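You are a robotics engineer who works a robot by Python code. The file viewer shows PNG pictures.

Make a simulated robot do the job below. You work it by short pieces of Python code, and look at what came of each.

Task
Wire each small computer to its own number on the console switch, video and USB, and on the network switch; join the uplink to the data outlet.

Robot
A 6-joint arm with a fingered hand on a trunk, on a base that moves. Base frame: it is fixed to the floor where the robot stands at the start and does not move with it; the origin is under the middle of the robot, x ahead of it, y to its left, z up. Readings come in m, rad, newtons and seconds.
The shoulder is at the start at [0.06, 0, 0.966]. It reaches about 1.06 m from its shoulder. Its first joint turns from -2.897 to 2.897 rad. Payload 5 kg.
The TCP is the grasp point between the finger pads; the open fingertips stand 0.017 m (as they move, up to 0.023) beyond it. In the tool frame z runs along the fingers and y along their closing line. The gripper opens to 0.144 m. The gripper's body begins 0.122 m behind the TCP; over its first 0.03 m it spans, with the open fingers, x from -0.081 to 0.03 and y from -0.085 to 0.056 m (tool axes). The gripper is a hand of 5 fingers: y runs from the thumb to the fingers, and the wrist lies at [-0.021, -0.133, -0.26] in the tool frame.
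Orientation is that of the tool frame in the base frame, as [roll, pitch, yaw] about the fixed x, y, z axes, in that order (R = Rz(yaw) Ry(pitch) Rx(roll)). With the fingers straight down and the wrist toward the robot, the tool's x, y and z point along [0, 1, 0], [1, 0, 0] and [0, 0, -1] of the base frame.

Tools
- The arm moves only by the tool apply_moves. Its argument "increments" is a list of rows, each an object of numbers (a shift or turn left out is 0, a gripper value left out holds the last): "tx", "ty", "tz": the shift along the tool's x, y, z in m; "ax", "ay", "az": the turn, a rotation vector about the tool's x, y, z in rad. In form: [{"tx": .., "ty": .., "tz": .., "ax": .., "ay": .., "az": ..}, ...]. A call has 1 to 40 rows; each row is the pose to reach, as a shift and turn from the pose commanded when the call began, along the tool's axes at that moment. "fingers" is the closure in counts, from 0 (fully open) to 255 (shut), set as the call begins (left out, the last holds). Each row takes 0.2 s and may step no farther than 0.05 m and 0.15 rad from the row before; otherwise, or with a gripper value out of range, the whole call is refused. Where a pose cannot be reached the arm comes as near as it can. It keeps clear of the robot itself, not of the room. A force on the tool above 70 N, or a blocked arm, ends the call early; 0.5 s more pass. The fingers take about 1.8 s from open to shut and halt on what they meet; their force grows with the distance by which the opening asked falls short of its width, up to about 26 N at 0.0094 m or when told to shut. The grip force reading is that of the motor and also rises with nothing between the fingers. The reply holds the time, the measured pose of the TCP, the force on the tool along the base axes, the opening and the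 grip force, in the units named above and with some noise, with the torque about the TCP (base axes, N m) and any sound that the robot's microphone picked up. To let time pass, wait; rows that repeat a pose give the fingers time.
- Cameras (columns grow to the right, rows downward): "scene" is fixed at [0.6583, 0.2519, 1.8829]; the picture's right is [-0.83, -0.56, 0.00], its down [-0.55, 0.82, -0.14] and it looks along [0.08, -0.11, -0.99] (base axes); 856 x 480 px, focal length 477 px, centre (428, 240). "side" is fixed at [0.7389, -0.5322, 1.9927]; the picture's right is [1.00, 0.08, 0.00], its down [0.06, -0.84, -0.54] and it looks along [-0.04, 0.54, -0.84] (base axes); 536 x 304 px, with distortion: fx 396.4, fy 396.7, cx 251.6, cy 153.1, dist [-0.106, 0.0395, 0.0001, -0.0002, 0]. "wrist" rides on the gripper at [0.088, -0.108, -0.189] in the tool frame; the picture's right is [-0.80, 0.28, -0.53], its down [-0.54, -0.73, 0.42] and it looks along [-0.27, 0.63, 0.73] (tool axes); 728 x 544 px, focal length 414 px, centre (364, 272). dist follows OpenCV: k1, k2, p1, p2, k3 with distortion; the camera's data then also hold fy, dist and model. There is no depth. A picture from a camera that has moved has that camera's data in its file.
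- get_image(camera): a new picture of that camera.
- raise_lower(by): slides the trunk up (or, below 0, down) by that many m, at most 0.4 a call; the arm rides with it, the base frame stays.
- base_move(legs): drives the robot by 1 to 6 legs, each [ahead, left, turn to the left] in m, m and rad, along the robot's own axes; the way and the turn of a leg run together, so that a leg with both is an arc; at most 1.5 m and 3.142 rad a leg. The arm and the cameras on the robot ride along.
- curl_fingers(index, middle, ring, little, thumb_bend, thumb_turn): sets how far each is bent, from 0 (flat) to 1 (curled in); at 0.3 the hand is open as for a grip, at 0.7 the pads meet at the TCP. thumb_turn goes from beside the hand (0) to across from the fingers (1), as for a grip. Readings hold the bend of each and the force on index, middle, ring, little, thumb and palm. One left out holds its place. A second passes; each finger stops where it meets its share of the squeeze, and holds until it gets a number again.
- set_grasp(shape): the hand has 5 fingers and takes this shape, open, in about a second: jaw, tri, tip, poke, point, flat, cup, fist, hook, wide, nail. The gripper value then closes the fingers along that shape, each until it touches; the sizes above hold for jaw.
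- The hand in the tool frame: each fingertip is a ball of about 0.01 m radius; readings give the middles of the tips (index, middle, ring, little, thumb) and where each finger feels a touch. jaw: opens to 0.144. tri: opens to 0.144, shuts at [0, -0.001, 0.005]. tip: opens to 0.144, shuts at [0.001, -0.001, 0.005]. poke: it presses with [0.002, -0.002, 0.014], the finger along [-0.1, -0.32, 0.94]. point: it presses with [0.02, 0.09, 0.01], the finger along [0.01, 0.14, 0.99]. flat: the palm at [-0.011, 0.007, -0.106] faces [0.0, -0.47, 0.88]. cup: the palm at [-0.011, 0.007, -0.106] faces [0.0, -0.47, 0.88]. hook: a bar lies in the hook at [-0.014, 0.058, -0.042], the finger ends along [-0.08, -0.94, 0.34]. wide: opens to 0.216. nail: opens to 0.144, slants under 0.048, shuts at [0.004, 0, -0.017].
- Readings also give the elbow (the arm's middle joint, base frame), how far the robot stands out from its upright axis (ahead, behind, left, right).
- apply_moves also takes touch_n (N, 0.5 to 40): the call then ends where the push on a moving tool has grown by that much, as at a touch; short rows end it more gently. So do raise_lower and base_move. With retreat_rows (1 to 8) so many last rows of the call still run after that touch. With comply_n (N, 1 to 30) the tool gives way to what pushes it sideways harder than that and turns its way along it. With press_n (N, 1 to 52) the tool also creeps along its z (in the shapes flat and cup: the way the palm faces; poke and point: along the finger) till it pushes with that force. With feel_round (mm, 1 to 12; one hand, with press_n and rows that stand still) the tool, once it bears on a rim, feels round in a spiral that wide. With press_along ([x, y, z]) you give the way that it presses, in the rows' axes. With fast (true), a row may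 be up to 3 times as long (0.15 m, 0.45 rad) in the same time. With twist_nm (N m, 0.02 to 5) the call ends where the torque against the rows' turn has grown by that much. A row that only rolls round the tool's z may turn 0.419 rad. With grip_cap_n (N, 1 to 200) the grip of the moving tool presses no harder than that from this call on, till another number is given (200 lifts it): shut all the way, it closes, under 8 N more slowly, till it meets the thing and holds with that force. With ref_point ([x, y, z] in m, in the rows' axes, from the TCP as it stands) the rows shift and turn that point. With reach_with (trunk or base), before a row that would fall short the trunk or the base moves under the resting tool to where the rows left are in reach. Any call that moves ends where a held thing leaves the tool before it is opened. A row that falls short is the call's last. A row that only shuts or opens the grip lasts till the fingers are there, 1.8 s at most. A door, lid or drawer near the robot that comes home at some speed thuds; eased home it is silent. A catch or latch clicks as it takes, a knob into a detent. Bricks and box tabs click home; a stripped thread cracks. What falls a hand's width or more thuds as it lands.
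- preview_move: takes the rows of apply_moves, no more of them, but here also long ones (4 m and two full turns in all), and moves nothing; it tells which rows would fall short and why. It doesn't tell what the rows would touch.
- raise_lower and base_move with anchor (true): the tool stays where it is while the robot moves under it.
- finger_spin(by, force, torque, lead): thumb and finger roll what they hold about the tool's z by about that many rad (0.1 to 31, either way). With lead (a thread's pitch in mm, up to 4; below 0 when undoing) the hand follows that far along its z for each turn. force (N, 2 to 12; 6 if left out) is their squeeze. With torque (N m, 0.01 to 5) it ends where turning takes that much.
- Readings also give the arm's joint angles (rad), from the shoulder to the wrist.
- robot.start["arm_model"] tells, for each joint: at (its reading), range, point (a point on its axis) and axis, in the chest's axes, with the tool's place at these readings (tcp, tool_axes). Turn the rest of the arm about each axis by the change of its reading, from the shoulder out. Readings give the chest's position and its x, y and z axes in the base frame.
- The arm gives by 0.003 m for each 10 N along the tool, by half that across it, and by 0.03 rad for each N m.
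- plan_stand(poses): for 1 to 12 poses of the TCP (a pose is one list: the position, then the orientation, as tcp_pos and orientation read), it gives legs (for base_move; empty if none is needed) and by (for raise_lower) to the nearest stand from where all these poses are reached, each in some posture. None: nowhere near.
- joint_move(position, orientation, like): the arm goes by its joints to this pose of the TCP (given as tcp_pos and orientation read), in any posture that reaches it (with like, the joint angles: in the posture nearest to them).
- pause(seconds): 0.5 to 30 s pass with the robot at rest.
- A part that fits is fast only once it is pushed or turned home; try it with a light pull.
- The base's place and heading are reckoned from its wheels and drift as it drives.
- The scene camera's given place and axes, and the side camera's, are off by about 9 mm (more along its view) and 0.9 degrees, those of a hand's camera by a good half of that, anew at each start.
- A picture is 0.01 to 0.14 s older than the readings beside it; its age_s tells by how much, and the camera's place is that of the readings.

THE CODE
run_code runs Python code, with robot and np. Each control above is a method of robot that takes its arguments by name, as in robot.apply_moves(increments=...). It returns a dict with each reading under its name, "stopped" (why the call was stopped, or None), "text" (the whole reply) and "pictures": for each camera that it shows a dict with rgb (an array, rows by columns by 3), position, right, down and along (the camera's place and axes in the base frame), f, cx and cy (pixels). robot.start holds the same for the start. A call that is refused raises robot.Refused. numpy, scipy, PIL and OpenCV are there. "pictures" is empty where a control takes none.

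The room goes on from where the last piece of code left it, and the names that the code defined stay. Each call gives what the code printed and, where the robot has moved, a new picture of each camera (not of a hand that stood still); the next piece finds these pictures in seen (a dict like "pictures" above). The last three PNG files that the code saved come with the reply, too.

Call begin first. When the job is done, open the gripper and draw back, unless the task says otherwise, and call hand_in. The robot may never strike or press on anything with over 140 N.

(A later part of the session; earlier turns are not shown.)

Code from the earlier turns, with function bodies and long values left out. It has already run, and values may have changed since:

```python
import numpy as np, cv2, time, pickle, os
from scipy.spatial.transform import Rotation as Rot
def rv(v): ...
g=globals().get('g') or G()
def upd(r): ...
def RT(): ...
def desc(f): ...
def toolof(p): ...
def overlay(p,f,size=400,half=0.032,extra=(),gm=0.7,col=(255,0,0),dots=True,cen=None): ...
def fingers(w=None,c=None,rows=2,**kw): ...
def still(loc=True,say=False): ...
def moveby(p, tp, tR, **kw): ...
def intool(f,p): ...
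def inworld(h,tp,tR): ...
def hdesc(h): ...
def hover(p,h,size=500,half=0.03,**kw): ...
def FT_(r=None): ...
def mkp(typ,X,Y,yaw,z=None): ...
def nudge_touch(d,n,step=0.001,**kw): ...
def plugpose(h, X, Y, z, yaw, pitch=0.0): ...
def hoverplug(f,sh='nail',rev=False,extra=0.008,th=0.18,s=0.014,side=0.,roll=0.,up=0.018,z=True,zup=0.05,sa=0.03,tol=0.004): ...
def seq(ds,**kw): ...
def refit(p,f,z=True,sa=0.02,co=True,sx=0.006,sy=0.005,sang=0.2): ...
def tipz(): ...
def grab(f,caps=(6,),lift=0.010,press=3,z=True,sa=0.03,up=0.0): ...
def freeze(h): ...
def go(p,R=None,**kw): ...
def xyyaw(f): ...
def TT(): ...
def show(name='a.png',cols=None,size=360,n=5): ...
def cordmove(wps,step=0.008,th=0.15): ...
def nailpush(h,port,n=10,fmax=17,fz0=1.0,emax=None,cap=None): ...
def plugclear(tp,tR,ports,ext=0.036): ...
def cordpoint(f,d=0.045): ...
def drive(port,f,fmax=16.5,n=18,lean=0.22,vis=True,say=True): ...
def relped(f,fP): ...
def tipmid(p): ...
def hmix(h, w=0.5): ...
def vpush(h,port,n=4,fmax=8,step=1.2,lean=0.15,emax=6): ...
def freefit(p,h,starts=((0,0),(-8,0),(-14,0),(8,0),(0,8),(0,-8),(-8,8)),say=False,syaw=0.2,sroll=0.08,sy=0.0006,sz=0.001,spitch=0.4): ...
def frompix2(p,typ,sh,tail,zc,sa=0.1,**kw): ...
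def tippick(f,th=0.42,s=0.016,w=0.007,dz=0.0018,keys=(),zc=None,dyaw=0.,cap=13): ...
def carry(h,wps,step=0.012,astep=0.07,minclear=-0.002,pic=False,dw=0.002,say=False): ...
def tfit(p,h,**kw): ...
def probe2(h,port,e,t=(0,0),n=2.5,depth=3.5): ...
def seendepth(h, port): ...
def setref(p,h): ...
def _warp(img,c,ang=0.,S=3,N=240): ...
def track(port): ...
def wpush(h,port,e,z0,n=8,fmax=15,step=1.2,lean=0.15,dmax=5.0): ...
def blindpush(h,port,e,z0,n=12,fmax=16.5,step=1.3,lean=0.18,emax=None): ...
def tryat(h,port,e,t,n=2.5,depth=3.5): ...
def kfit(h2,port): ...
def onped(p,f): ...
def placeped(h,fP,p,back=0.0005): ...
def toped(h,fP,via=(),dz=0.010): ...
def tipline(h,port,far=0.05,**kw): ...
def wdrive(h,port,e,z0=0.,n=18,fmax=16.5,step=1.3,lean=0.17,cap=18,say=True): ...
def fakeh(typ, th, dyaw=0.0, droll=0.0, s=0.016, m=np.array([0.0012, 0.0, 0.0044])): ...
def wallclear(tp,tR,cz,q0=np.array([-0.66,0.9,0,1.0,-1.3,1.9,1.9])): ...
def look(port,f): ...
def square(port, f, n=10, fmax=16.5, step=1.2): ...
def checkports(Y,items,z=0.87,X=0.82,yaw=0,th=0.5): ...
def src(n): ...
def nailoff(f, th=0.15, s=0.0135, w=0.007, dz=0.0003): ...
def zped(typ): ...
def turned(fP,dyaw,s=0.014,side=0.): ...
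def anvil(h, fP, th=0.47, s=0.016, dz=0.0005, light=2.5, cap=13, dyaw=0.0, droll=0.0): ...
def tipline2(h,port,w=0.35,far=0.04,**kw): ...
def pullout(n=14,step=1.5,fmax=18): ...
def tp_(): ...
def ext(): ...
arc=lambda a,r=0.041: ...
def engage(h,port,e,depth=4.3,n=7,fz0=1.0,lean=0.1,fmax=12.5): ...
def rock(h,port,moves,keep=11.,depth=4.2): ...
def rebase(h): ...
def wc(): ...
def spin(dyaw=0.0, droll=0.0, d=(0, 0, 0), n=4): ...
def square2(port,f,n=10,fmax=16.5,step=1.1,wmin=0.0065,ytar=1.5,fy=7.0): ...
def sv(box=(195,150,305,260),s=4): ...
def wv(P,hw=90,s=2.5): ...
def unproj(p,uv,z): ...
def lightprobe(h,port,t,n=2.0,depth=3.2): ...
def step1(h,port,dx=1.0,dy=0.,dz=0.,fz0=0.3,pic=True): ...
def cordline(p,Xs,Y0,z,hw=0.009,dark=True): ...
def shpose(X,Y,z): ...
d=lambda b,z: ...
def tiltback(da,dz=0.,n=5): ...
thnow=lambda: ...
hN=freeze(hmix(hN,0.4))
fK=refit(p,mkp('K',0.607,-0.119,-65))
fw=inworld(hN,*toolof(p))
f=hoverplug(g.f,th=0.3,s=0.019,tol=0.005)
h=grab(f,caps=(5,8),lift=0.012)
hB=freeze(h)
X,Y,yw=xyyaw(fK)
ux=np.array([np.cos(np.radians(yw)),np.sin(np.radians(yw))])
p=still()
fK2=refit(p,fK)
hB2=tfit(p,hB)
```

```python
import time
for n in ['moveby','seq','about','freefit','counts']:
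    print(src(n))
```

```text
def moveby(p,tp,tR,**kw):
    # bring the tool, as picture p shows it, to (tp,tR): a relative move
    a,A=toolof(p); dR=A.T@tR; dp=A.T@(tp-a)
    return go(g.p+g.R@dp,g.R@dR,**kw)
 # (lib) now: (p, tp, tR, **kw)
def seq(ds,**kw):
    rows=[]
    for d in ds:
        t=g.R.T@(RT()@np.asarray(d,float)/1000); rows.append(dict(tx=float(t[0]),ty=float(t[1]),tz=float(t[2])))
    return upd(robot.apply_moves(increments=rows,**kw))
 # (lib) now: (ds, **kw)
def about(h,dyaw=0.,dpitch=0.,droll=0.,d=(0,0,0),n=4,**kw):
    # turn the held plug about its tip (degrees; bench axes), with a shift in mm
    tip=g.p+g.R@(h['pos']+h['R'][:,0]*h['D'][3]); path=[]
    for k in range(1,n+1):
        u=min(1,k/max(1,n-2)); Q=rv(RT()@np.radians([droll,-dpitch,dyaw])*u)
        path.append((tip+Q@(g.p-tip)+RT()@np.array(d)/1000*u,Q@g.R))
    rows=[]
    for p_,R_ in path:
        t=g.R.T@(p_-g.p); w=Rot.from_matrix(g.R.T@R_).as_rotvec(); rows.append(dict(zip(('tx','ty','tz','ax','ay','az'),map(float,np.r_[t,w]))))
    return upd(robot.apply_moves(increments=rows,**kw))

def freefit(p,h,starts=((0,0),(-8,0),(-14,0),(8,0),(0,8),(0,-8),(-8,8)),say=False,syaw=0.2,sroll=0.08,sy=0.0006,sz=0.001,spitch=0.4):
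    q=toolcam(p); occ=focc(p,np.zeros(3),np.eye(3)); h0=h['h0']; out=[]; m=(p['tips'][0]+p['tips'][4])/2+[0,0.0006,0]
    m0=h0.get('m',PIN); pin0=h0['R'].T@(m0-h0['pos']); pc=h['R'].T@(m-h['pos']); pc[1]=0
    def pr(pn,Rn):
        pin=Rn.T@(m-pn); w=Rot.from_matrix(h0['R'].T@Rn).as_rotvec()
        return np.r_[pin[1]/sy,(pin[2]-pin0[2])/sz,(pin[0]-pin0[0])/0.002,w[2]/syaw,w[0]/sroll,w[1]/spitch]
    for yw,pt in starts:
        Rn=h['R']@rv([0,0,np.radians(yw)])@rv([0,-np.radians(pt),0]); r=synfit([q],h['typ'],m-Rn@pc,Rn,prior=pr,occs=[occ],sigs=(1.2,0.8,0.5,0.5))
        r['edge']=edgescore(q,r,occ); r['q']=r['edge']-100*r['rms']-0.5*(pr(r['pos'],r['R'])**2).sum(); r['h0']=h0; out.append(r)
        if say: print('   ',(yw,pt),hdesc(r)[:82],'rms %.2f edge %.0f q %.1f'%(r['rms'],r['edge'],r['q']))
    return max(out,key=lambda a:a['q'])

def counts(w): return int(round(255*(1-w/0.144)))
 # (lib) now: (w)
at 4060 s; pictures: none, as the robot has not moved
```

```python
for n in ['toped','placeped','tippick','plugpose','where','hdesc','toolof','intool','inworld','hover','overlay','show','sv']:
    try: print(src(n))
    except Exception as e: print(n,'ERR',e)
```

```text
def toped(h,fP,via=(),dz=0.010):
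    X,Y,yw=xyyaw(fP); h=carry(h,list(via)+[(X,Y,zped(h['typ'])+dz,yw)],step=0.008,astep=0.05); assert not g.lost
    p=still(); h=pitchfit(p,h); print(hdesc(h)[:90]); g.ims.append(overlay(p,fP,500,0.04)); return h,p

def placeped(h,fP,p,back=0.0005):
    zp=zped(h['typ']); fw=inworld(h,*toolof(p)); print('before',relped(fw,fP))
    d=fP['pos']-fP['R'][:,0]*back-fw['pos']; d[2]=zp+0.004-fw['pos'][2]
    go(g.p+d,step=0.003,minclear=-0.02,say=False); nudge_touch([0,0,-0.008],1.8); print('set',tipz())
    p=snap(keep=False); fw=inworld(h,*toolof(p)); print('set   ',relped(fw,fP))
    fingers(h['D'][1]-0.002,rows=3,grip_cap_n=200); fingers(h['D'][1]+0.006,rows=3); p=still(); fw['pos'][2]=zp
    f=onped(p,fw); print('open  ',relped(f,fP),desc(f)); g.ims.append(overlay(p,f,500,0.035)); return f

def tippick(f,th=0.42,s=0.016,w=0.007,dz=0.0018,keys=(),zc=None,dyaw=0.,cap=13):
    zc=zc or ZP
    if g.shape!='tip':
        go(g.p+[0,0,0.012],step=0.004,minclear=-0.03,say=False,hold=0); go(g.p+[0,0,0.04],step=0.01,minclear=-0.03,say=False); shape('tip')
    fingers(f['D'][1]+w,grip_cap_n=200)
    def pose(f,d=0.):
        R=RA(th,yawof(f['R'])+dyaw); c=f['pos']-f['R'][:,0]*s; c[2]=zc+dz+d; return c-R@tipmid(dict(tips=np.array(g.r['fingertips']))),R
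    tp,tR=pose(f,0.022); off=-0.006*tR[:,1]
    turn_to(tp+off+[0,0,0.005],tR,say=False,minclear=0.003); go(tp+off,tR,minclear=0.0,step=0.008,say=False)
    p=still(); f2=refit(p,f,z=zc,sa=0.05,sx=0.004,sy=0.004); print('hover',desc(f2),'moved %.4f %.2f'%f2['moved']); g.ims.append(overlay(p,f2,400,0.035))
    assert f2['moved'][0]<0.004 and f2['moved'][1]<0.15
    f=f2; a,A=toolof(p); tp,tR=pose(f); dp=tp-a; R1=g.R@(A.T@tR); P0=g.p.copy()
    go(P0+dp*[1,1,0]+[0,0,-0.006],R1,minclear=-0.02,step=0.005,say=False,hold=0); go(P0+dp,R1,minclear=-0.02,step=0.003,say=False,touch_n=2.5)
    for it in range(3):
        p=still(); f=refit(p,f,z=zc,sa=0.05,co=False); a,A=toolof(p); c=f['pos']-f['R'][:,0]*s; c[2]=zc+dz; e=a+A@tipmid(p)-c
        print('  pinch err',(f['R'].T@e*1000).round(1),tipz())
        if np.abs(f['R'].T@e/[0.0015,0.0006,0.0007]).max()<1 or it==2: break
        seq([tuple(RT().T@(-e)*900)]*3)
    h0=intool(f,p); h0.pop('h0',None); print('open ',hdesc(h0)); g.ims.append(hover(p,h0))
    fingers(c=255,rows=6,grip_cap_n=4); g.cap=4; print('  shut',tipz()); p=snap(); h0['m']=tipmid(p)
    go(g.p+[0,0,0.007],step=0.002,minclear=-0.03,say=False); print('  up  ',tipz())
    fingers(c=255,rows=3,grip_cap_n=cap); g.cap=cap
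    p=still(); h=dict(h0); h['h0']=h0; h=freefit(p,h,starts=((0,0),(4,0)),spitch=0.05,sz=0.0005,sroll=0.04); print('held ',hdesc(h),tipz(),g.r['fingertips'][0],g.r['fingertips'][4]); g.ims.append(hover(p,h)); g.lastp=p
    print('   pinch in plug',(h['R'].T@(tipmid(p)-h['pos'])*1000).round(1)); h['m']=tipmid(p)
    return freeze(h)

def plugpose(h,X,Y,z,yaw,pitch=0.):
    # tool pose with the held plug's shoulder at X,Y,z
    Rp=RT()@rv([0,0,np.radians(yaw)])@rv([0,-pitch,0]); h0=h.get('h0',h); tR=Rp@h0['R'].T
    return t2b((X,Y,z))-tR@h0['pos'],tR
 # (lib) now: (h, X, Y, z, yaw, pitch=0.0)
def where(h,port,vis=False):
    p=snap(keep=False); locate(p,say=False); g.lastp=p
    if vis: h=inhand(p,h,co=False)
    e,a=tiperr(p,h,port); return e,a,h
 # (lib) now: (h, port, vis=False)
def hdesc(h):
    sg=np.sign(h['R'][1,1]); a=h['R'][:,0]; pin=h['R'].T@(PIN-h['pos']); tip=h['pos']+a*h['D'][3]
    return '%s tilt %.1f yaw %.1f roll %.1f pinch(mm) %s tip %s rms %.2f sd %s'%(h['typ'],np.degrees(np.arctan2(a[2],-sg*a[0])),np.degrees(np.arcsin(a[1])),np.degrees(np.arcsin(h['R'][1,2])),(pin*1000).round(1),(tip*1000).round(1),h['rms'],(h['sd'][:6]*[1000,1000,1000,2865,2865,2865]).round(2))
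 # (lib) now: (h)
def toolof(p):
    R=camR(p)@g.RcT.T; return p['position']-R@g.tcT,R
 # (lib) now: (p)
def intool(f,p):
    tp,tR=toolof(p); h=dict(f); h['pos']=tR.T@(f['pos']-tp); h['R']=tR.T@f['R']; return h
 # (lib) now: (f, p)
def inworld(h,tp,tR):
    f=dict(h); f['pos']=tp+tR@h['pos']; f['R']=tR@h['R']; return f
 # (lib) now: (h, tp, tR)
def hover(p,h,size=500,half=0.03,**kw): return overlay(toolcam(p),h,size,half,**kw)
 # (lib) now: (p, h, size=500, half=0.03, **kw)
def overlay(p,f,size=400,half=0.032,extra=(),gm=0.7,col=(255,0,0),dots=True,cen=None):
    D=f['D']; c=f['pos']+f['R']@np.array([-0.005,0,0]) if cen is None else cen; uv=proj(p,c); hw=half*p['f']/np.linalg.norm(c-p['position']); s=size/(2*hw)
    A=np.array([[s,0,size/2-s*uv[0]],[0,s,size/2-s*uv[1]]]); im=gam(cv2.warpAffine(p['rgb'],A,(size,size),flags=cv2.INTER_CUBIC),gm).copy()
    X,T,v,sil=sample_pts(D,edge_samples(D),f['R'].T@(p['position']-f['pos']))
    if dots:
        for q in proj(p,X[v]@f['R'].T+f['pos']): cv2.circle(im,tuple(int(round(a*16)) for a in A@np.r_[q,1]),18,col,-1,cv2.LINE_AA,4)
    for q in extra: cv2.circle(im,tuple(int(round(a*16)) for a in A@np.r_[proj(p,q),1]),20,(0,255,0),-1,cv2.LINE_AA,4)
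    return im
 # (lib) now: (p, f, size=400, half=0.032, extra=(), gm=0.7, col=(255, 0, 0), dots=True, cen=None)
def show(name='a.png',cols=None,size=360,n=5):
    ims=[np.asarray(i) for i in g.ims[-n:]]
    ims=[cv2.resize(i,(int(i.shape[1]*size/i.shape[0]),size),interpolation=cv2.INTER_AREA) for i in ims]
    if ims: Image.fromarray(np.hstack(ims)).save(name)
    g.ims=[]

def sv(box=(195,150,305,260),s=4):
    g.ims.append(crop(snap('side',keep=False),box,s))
at 4060 s; pictures: none, as the robot has not moved
```

```python
for n in ['tipline2','lightprobe','step1','engage','letgo','verify']:
    try: print(src(n))
    except Exception as e: print(n,'ERR',e)
```

```text
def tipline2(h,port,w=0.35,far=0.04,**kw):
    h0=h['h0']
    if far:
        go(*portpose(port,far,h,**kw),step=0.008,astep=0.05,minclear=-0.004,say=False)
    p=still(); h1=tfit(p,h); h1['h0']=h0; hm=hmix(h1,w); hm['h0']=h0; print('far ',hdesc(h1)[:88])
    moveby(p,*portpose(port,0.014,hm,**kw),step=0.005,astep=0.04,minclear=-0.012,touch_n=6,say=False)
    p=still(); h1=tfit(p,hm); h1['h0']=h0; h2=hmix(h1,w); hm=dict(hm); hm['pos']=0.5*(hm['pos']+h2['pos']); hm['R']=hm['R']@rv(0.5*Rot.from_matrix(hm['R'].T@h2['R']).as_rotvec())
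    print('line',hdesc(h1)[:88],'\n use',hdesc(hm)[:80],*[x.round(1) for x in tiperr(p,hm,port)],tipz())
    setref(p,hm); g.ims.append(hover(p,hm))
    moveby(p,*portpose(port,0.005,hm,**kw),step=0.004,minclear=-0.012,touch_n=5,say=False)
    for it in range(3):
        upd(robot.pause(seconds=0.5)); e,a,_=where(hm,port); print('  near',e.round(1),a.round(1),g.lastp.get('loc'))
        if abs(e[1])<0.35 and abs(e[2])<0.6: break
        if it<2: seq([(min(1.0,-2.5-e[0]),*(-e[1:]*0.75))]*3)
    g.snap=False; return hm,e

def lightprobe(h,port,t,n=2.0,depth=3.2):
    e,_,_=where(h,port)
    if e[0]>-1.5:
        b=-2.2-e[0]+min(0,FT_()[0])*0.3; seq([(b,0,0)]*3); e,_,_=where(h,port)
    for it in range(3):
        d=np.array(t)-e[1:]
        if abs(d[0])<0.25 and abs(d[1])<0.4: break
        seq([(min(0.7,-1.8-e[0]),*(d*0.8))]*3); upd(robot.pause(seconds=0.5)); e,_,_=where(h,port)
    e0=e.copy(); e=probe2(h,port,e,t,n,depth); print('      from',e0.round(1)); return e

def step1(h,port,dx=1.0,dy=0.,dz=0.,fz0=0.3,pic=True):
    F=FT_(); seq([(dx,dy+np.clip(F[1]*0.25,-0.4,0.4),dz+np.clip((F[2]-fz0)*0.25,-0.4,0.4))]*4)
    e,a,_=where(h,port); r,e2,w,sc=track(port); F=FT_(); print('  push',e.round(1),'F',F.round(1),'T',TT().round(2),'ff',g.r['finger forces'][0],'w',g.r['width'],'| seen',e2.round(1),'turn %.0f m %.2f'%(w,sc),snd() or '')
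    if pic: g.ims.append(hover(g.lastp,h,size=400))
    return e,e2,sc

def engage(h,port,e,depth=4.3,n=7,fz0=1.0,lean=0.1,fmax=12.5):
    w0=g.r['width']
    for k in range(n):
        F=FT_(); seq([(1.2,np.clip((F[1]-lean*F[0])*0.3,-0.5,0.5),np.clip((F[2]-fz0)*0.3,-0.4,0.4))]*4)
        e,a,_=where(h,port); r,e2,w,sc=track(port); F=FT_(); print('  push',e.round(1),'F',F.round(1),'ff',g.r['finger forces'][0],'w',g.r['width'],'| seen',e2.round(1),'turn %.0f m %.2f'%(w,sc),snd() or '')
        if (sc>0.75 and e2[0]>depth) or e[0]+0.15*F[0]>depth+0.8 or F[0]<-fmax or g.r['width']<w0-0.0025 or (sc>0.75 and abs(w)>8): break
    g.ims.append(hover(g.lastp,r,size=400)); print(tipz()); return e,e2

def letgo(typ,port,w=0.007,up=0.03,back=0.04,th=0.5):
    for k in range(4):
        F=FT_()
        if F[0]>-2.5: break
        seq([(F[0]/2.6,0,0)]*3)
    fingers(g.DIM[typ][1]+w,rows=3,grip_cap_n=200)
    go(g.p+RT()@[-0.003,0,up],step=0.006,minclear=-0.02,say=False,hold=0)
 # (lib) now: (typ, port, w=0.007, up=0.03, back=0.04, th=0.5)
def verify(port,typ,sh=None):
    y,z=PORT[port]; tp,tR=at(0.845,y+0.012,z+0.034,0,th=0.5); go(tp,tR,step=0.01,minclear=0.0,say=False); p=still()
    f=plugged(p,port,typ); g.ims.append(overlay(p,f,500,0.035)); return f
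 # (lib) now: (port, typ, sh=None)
at 4060 s; pictures: none, as the robot has not moved
```

```python
for n in ['tipgrip','look','square','square2','carry','pick','tryat','wdrive']:
    try: print(src(n))
    except Exception as e: print(n,'ERR',e)
```

```text
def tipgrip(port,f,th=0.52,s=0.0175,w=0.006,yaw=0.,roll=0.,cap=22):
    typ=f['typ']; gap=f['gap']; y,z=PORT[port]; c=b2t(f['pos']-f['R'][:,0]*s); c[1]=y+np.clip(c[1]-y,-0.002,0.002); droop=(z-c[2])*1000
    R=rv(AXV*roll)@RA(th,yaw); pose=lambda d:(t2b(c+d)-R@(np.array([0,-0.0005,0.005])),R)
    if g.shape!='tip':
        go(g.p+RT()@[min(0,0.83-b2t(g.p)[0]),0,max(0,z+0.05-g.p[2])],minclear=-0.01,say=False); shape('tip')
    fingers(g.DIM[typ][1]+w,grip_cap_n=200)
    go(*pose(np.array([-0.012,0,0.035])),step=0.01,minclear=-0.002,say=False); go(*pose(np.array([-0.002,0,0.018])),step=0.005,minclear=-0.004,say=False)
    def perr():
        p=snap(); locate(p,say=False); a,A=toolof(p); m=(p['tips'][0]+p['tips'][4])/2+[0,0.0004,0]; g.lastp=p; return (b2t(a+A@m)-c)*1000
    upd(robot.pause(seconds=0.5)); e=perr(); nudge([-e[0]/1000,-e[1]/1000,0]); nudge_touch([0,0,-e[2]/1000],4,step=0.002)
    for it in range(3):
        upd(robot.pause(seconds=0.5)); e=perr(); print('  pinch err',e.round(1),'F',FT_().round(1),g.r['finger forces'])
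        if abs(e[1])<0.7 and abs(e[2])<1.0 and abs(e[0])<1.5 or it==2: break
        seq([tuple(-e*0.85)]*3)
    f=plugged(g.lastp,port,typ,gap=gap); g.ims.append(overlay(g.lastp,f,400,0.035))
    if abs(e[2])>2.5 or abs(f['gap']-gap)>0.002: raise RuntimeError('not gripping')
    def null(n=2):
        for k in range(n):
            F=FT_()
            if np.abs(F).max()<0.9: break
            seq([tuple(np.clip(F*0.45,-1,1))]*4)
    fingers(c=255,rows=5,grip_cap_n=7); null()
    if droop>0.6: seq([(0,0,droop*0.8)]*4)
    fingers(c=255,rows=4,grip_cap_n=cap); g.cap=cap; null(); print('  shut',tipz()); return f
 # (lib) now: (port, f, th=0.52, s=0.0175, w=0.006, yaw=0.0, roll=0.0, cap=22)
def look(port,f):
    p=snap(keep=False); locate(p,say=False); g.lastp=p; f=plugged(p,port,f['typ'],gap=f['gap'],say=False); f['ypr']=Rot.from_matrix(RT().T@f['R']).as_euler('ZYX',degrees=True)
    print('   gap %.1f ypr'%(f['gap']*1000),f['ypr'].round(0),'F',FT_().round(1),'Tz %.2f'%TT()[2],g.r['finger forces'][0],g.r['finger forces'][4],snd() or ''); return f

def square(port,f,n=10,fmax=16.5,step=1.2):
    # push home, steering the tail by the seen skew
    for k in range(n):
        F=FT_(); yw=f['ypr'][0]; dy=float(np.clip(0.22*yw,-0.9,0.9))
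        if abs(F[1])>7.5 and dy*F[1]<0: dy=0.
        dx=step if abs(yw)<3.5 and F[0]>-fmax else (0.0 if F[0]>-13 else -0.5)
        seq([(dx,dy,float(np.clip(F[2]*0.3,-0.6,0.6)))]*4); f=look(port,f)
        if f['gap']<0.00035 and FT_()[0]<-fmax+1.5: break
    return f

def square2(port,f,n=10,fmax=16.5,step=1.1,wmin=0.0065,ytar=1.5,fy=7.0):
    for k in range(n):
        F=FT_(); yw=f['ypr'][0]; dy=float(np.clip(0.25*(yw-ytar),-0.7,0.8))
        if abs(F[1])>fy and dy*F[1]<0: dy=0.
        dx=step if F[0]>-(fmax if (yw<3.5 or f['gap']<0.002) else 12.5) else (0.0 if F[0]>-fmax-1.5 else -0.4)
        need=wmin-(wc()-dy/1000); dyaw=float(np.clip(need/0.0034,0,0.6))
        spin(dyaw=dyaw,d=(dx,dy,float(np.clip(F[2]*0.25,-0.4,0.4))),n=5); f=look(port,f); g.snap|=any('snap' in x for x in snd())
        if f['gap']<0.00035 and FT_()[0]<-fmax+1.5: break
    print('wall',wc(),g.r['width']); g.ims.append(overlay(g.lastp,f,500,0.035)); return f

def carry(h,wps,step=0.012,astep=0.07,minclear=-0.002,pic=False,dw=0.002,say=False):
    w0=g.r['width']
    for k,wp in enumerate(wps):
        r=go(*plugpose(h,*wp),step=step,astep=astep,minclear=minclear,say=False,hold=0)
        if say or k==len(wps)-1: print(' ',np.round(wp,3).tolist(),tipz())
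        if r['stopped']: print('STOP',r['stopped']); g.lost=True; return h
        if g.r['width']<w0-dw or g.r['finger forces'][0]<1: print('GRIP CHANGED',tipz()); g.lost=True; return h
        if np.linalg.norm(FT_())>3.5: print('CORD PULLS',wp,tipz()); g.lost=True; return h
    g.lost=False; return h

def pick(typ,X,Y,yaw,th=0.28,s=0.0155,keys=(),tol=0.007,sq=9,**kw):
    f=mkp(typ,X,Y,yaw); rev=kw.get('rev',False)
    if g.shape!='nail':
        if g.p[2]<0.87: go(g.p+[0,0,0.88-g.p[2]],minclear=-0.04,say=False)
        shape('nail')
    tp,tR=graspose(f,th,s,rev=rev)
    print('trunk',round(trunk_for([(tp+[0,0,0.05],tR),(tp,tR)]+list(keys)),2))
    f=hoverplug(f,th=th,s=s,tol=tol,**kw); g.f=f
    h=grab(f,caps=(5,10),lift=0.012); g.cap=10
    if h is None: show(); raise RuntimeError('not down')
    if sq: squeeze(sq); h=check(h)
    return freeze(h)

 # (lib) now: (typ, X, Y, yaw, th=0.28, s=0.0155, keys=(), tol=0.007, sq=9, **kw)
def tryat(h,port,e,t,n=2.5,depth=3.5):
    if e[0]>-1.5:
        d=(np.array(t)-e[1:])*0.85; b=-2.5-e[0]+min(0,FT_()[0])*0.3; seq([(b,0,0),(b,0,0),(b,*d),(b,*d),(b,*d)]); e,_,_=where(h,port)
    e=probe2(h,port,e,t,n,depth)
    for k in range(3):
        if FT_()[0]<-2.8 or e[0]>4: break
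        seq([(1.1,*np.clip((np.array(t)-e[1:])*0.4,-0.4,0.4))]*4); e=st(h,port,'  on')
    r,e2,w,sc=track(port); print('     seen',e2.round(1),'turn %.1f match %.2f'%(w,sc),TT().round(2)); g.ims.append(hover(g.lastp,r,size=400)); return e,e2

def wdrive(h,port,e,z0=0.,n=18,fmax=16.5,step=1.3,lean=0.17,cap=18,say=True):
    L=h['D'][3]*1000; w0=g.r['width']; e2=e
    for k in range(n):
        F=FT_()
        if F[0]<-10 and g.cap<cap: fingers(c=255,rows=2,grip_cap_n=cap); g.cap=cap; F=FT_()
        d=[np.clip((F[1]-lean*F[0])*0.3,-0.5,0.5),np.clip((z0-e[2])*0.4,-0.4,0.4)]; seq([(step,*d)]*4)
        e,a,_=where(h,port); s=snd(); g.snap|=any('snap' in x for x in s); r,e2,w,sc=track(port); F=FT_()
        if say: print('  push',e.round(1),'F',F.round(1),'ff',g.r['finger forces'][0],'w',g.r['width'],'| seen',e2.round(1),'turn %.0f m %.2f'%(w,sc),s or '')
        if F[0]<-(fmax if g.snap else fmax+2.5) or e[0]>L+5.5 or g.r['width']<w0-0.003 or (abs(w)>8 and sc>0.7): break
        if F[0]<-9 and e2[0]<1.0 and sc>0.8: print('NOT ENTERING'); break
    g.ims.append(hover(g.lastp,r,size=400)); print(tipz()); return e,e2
at 4060 s; pictures: none, as the robot has not moved
```

```python
print(tipz(), g.r['fingertips'][0], g.r['fingertips'][4], g.shape, g.cap)
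p=still(); 
fK2=refit(p,fK2); print(desc(fK2), xyyaw(fK2))
print(hdesc(hB)); print(hdesc(hB2))
g.ims=[overlay(p,fK2,500,0.04), hover(p,hB2)]
show(size=500)
for n in ['relped','onped','refit','pitchfit','hmix','freeze','spin','tipmid']:
    print(src(n))
```

```text
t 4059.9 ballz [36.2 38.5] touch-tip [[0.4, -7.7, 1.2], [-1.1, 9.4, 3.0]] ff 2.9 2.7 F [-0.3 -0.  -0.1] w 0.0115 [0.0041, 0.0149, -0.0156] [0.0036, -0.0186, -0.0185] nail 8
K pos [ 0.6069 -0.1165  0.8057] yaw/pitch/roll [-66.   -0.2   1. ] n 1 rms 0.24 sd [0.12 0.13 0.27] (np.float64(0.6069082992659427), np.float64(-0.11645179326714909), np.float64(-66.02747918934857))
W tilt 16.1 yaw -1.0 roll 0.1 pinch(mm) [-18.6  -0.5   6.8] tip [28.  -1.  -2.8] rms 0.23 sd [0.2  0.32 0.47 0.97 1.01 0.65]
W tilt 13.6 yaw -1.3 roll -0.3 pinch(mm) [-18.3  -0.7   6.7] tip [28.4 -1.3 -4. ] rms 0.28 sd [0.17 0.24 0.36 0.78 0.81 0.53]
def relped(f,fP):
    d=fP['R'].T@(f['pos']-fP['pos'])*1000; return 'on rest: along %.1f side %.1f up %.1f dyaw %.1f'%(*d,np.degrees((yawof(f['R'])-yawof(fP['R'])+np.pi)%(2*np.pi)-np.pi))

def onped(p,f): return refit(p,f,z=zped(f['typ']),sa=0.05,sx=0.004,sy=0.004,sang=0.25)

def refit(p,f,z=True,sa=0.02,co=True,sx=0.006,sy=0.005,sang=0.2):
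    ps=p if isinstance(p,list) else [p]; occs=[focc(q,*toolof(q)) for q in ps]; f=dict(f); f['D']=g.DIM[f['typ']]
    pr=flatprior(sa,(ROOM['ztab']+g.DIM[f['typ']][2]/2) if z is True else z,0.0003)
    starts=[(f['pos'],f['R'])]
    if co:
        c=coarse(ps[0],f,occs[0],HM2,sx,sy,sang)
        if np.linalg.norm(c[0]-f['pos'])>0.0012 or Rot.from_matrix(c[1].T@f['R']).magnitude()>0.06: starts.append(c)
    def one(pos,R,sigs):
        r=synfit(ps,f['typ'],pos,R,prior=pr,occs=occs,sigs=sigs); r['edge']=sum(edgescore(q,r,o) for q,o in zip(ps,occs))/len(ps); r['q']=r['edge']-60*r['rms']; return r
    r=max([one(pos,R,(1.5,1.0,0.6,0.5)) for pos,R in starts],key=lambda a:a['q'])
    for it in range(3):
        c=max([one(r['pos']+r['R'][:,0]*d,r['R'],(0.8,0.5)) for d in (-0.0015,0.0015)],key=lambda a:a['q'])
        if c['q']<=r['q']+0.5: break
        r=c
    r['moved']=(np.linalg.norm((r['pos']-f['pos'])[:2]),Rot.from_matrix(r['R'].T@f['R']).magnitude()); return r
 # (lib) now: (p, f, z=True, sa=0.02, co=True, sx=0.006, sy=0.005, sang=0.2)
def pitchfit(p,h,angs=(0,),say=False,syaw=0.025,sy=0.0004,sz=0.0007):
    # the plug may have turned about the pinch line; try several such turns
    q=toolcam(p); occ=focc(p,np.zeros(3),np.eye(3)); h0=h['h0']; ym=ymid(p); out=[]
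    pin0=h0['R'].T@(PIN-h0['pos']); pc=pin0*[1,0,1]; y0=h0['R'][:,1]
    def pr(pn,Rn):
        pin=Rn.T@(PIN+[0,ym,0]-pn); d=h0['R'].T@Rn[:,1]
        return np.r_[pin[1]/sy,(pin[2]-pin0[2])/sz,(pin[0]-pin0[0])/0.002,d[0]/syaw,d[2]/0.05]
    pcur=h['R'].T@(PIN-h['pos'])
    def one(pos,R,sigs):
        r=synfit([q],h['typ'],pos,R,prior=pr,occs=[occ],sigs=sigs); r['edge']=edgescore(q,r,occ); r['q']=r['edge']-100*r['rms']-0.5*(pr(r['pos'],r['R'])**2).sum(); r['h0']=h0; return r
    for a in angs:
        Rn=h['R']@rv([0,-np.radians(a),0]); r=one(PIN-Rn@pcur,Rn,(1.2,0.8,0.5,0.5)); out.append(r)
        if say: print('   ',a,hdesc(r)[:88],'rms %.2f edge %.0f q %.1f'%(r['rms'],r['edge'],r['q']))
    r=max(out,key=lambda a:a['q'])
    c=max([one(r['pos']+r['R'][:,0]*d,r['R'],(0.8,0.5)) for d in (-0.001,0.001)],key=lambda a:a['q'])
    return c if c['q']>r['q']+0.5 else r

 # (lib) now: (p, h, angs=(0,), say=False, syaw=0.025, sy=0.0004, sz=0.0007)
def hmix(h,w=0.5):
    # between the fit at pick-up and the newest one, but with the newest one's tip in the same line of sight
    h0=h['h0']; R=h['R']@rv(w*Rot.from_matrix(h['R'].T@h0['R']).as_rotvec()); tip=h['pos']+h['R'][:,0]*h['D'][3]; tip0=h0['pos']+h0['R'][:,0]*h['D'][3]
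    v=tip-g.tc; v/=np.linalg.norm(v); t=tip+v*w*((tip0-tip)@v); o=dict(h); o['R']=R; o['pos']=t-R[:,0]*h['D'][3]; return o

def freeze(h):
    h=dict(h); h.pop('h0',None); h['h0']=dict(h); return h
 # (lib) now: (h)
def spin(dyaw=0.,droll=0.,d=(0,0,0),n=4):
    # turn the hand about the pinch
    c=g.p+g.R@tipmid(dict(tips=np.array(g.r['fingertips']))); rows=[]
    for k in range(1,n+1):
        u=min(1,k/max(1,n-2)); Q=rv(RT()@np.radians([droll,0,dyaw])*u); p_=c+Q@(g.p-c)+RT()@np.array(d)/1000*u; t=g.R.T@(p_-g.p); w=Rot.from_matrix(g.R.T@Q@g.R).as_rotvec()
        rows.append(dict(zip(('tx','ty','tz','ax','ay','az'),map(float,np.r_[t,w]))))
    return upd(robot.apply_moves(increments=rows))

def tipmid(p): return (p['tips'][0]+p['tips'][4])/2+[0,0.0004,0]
at 4060 s; pictures: scene, wrist, side, a.png
```

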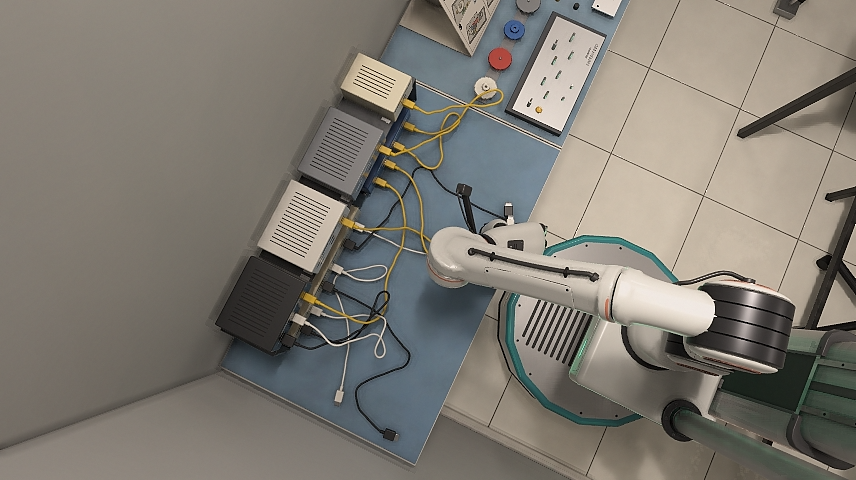

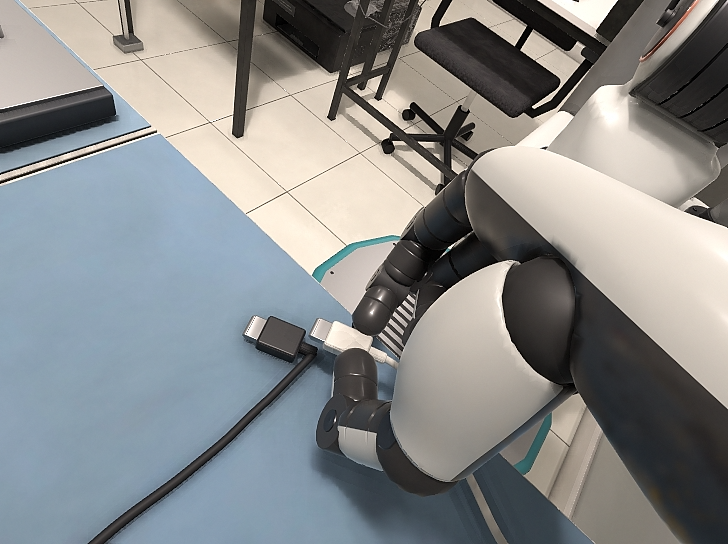

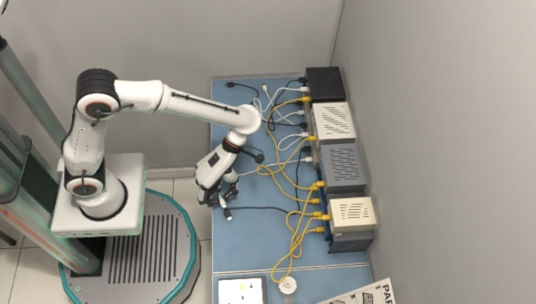

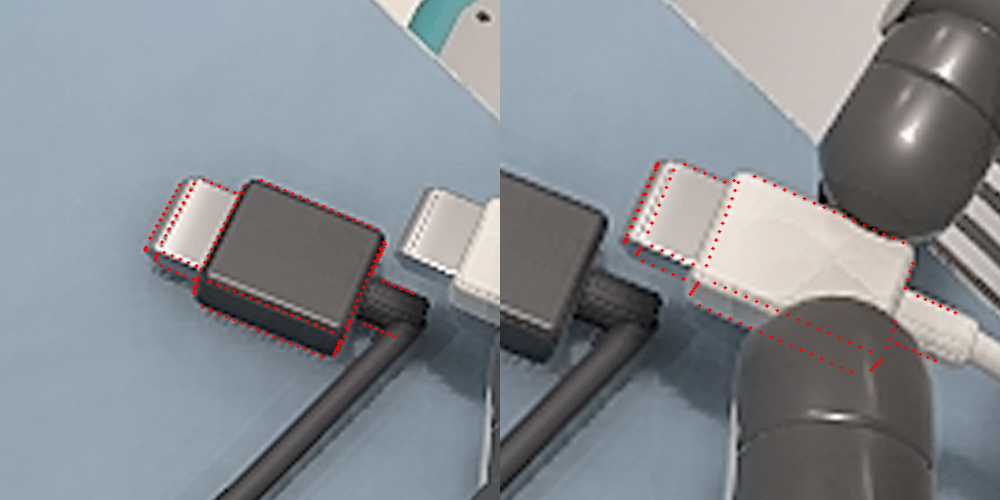

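```python
hW=freeze(hB)
X,Y,yw=xyyaw(fK2)
lat=np.array([-np.sin(np.radians(yw)),np.cos(np.radians(yw))])*0.0015
tp,tR=plugpose(hW,X+lat[0],Y+lat[1],0.8144+0.008,yw)
moveby(p,tp,tR,step=0.006,minclear=-0.02,say=False); print(tipz())
p=still(); fK3=refit(p,fK2,co=False); print(desc(fK3))
h1=tfit(p,hW); print(hdesc(h1)[:90])
for hh in (hW,h1):
    fw=inworld(hh,*toolof(p)); print(relped(fw,fK2), desc(fw))
g.ims=[overlay(p,fK2,500,0.04), hover(p,hW)]
show(size=500)
```

```text
t 4062.5 ballz [27.7 30.3] touch-tip [[-0.8, -7.8, 1.8], [-1.4, 9.9, 4.2]] ff 2.8 2.7 F [0.8 1.4 0.2] w 0.0115
K pos [ 0.6064 -0.1153  0.8059] yaw/pitch/roll [-60.9   0.1   0.6] n 1 rms 0.64 sd [0.18 0.15 0.29]
W tilt 14.3 yaw -1.6 roll 0.1 pinch(mm) [-18.3  -0.7   6.6] tip [28.2 -1.5 -3.8] rms 0.28 
on rest: along -1.5 side 1.9 up 17.2 dyaw 0.5 W pos [ 0.6077 -0.1144  0.8229] yaw/pitch/roll [-65.5  -0.1   0.1] n 1 rms 0.23 sd [0.2  0.32 0.47]
on rest: along -1.6 side 2.3 up 18.0 dyaw 1.1 W pos [ 0.6081 -0.1141  0.8237] yaw/pitch/roll [-64.9  -1.8   0. ] n 1 rms 0.28 sd [0.17 0.27 0.39]
at 4063 s; pictures: scene, wrist, side, a.png
```

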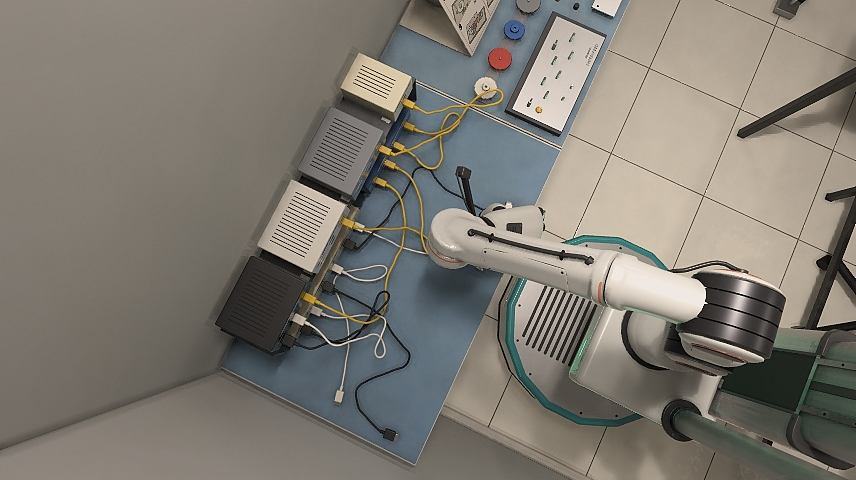

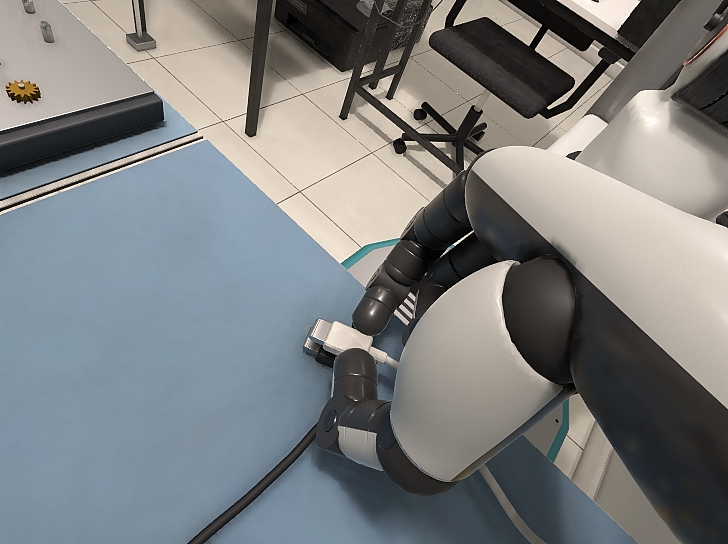

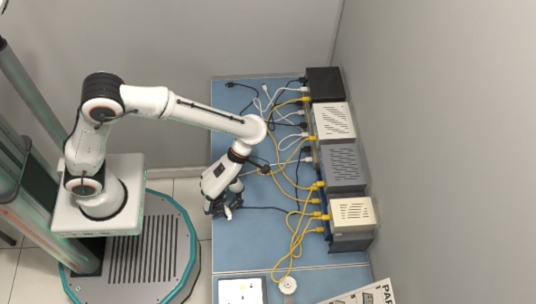

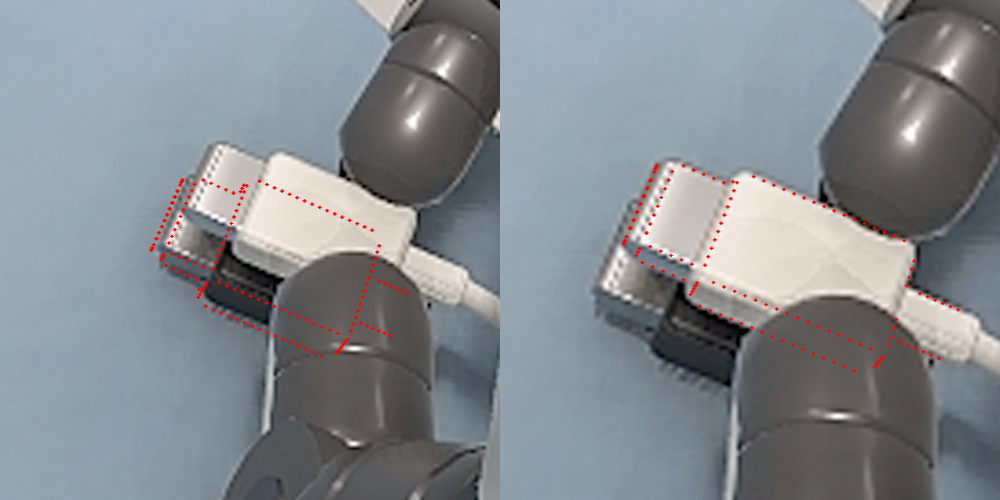

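```python
upd(robot.pause(seconds=0.6)); print(tipz())
ax=fK2['R'][:,0]
seq([tuple(RT().T@ax*1.0+[0,0,-2]),tuple(RT().T@ax*1.0+[0,0,-4])]+[tuple(RT().T@ax*1.0+[0,0,-5])]*3); print(tipz())
for k in range(6):
    seq([(0,0,-1.2)]*4); F=FT_(); print(tipz())
    if F[2]>1.3: break
p=still(); h1=tfit(p,hW); print(hdesc(h1)[:90])
for hh in (hW,h1):
    fw=inworld(hh,*toolof(p)); print(relped(fw,fK2), desc(fw))
g.ims=[overlay(p,fK2,500,0.04), hover(p,hW)]
show(size=500)
```

```text
t 4063.6 ballz [27.7 30.3] touch-tip [[-0.5, -8.1, 1.5], [-1.5, 9.1, 3.5]] ff 2.7 2.6 F [ 0.2 -0.   0.1] w 0.0115
t 4064.7 ballz [21.8 24.4] touch-tip [[-0.1, -7.8, 1.4], [-1.7, 8.3, 3.8]] ff 2.7 2.6 F [-0.3  0.2 -0.4] w 0.0115
t 4065.6 ballz [20.8 23.4] touch-tip [[-0.1, -8.4, 2.0], [-0.9, 9.2, 3.4]] ff 2.7 2.7 F [ 0.3  0.1 -0.2] w 0.0115
t 4066.5 ballz [19.  21.6] touch-tip [[-1.0, -7.8, 2.0], [-1.7, 9.7, 4.1]] ff 2.8 2.7 F [0.1 0.1 0. ] w 0.0115
t 4067.4 ballz [18.7 21.3] touch-tip [[-1.6, -7.5, 1.6], [-1.7, 9.9, 3.0]] ff 3.4 3.0 F [0.2 0.4 1. ] w 0.0115
t 4068.7 ballz [19.4 21.8] touch-tip [[-2.9, -6.7, 4.0], [-2.0, 9.2, 6.1]] ff 9.0 6.9 F [-0.4 -0.1  3.4] w 0.0108
W tilt 13.7 yaw -1.2 roll 0.2 pinch(mm) [-18.7  -0.5   6.3] tip [28.8 -1.2 -4.3] rms 0.24 
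on rest: along 0.8 side 3.1 up 7.8 dyaw 0.5 W pos [ 0.6099 -0.116   0.8136] yaw/pitch/roll [-65.5  -0.1   0.2] n 1 rms 0.23 sd [0.2  0.32 0.47]
on rest: along 1.2 side 3.2 up 9.1 dyaw 0.7 W pos [ 0.6102 -0.1162  0.8148] yaw/pitch/roll [-65.3  -2.5   0.2] n 1 rms 0.24 sd [0.16 0.25 0.37]
at 4069 s; pictures: scene, wrist, side, a.png
```

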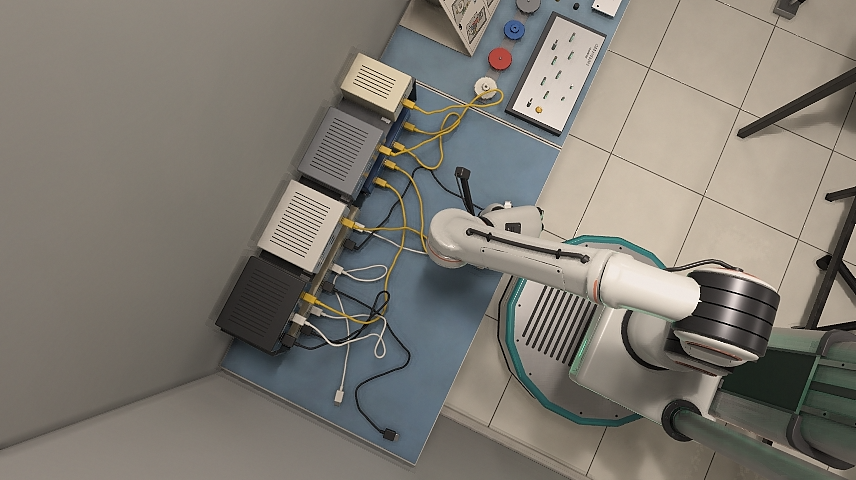

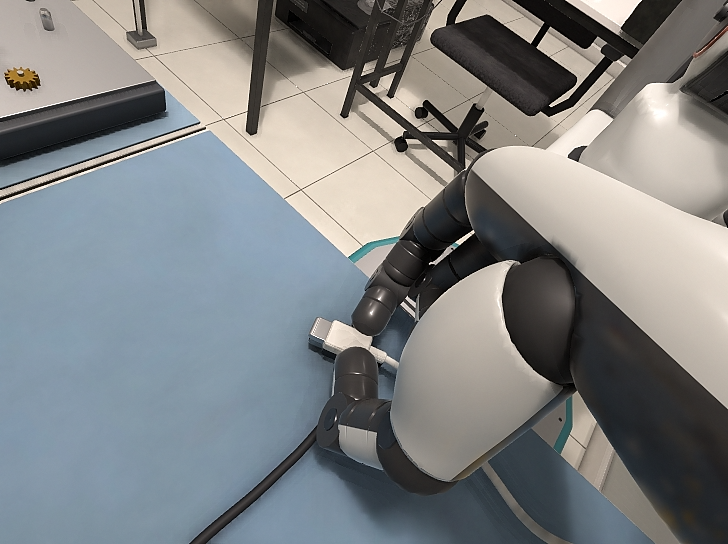

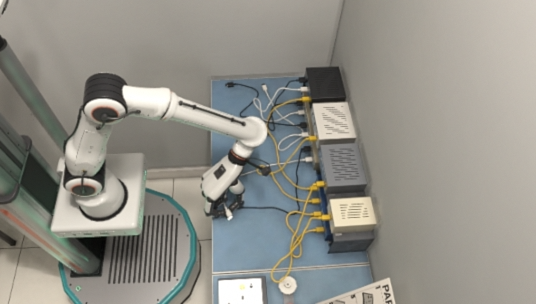

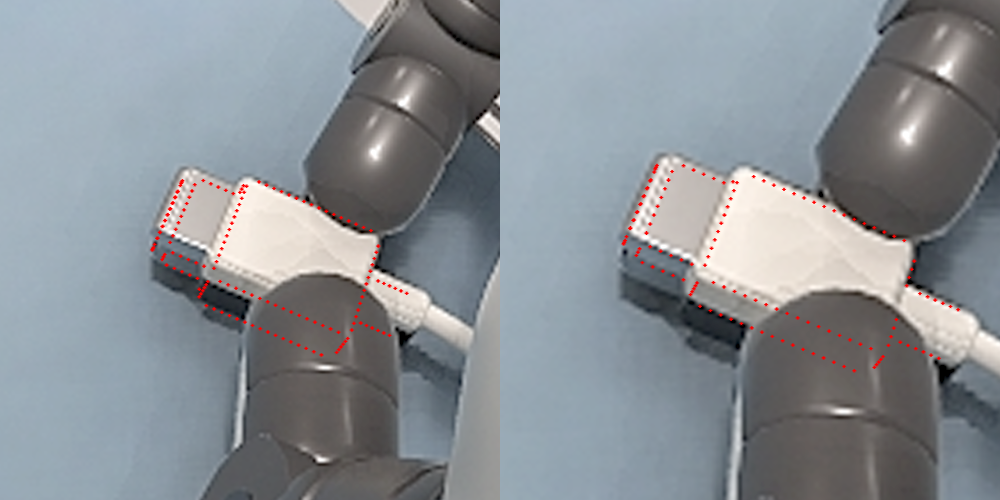

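```python
def rollidx(ax,deg,d=(0,0,0),n=6,**kw):
    c=g.p+g.R@np.array(g.r['fingertips'][0]); rows=[]
    for k in range(1,n+1):
        u=min(1,k/max(1,n-2)); Q=rv(ax*np.radians(deg)*u); p_=c+Q@(g.p-c)+RT()@np.array(d)/1000*u; t=g.R.T@(p_-g.p); w=Rot.from_matrix(g.R.T@Q@g.R).as_rotvec()
        rows.append(dict(zip(('tx','ty','tz','ax','ay','az'),map(float,np.r_[t,w]))))
    return upd(robot.apply_moves(increments=rows,**kw))
ax=fK2['R'][:,0].copy(); ax[2]=0; ax/=np.linalg.norm(ax)
fingers(c=255,rows=4,grip_cap_n=1.5); g.cap=1.5; print(tipz())
rollidx(ax,-3.5); print(tipz())
p=still(); fw=inworld(hW,*toolof(p)); fw['pos'][2]=0.8144
fW=onped(p,fw); print(relped(fW,fK2),desc(fW)); g.ims.append(overlay(p,fW,500,0.03))
h1=intool(fW,p); print(hdesc(h1)[:90])
show(size=500)
```

```text
t 4070.4 ballz [19.5 20.9] touch-tip [[-2.8, -7.6, 4.7], [0.2, 9.5, 3.8]] ff 5.5 2.9 F [-0.  -0.   3.8] w 0.011
t 4071.8 ballz [19.6 19. ] touch-tip [[-3.1, -8.3, 5.0], [0.8, 8.9, 2.5]] ff 4.6 3.4 F [ 1.4 -0.3  4.5] w 0.0114
on rest: along 0.8 side 2.9 up 8.5 dyaw -0.4 W pos [ 0.6097 -0.116   0.8143] yaw/pitch/roll [-66.5  -1.1   0.2] n 1 rms 0.28 sd [0.19 0.12 0.28]
W tilt 15.1 yaw -0.4 roll 3.4 pinch(mm) [-18.7  -0.5   6.4] tip [28.5 -1.  -3.6] rms 0.28
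at 4072 s; pictures: scene, wrist, side, a.png
```

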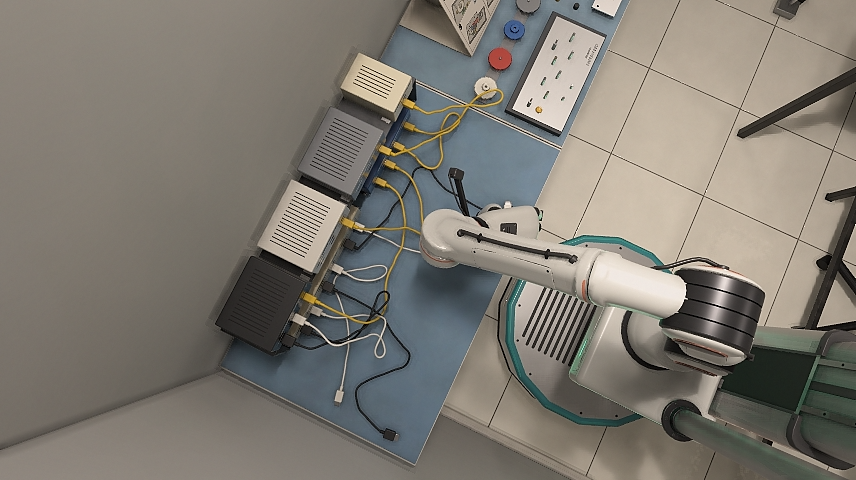

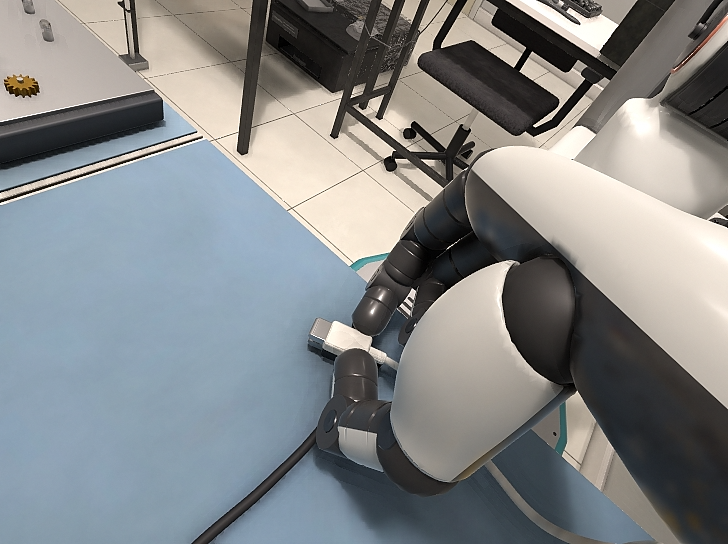

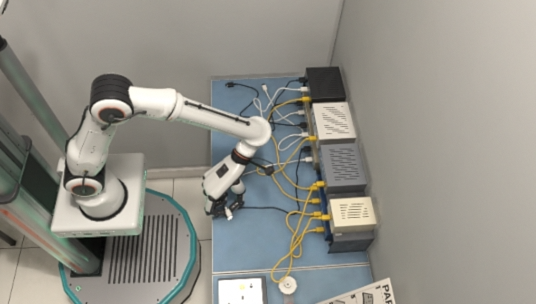

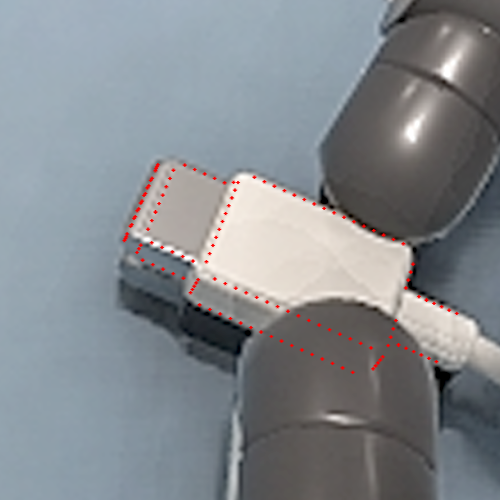

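```python
rollidx(ax,-3.5,d=(0,0,0.1)); print(tipz())
p=still(); fW=onped(p,fW); print(relped(fW,fK2),desc(fW)); g.ims.append(overlay(p,fW,500,0.03))
h1=intool(fW,p); print(hdesc(h1)[:90]); print(p['tips'][0],p['tips'][4])
for i in (0,4): print((h1['R'].T@(p['tips'][i]-h1['pos'])*1000).round(1))
show(size=500)
```

```text
t 4073.6 ballz [20.4 17.7] touch-tip [[-3.5, -7.3, 4.9], [0.7, 9.5, 1.1]] ff 6.7 3.4 F [0.2 1.4 6.6] w 0.012
on rest: along 0.5 side 2.9 up 8.6 dyaw -0.9 W pos [ 0.6096 -0.1157  0.8144] yaw/pitch/roll [-67.   -0.7  -0.6] n 1 rms 0.27 sd [0.2  0.12 0.27]
W tilt 15.4 yaw 0.1 roll 6.3 pinch(mm) [-18.6  -0.    5.9] tip [28.5 -0.6 -4. ] rms 0.27 s
[ 0.0046  0.0153 -0.016 ] [ 0.0021 -0.0183 -0.0181]
[-17.1 -15.3   6.9]
[-20.1  18.3   4.6]
at 4074 s; pictures: scene, wrist, side, a.png
```

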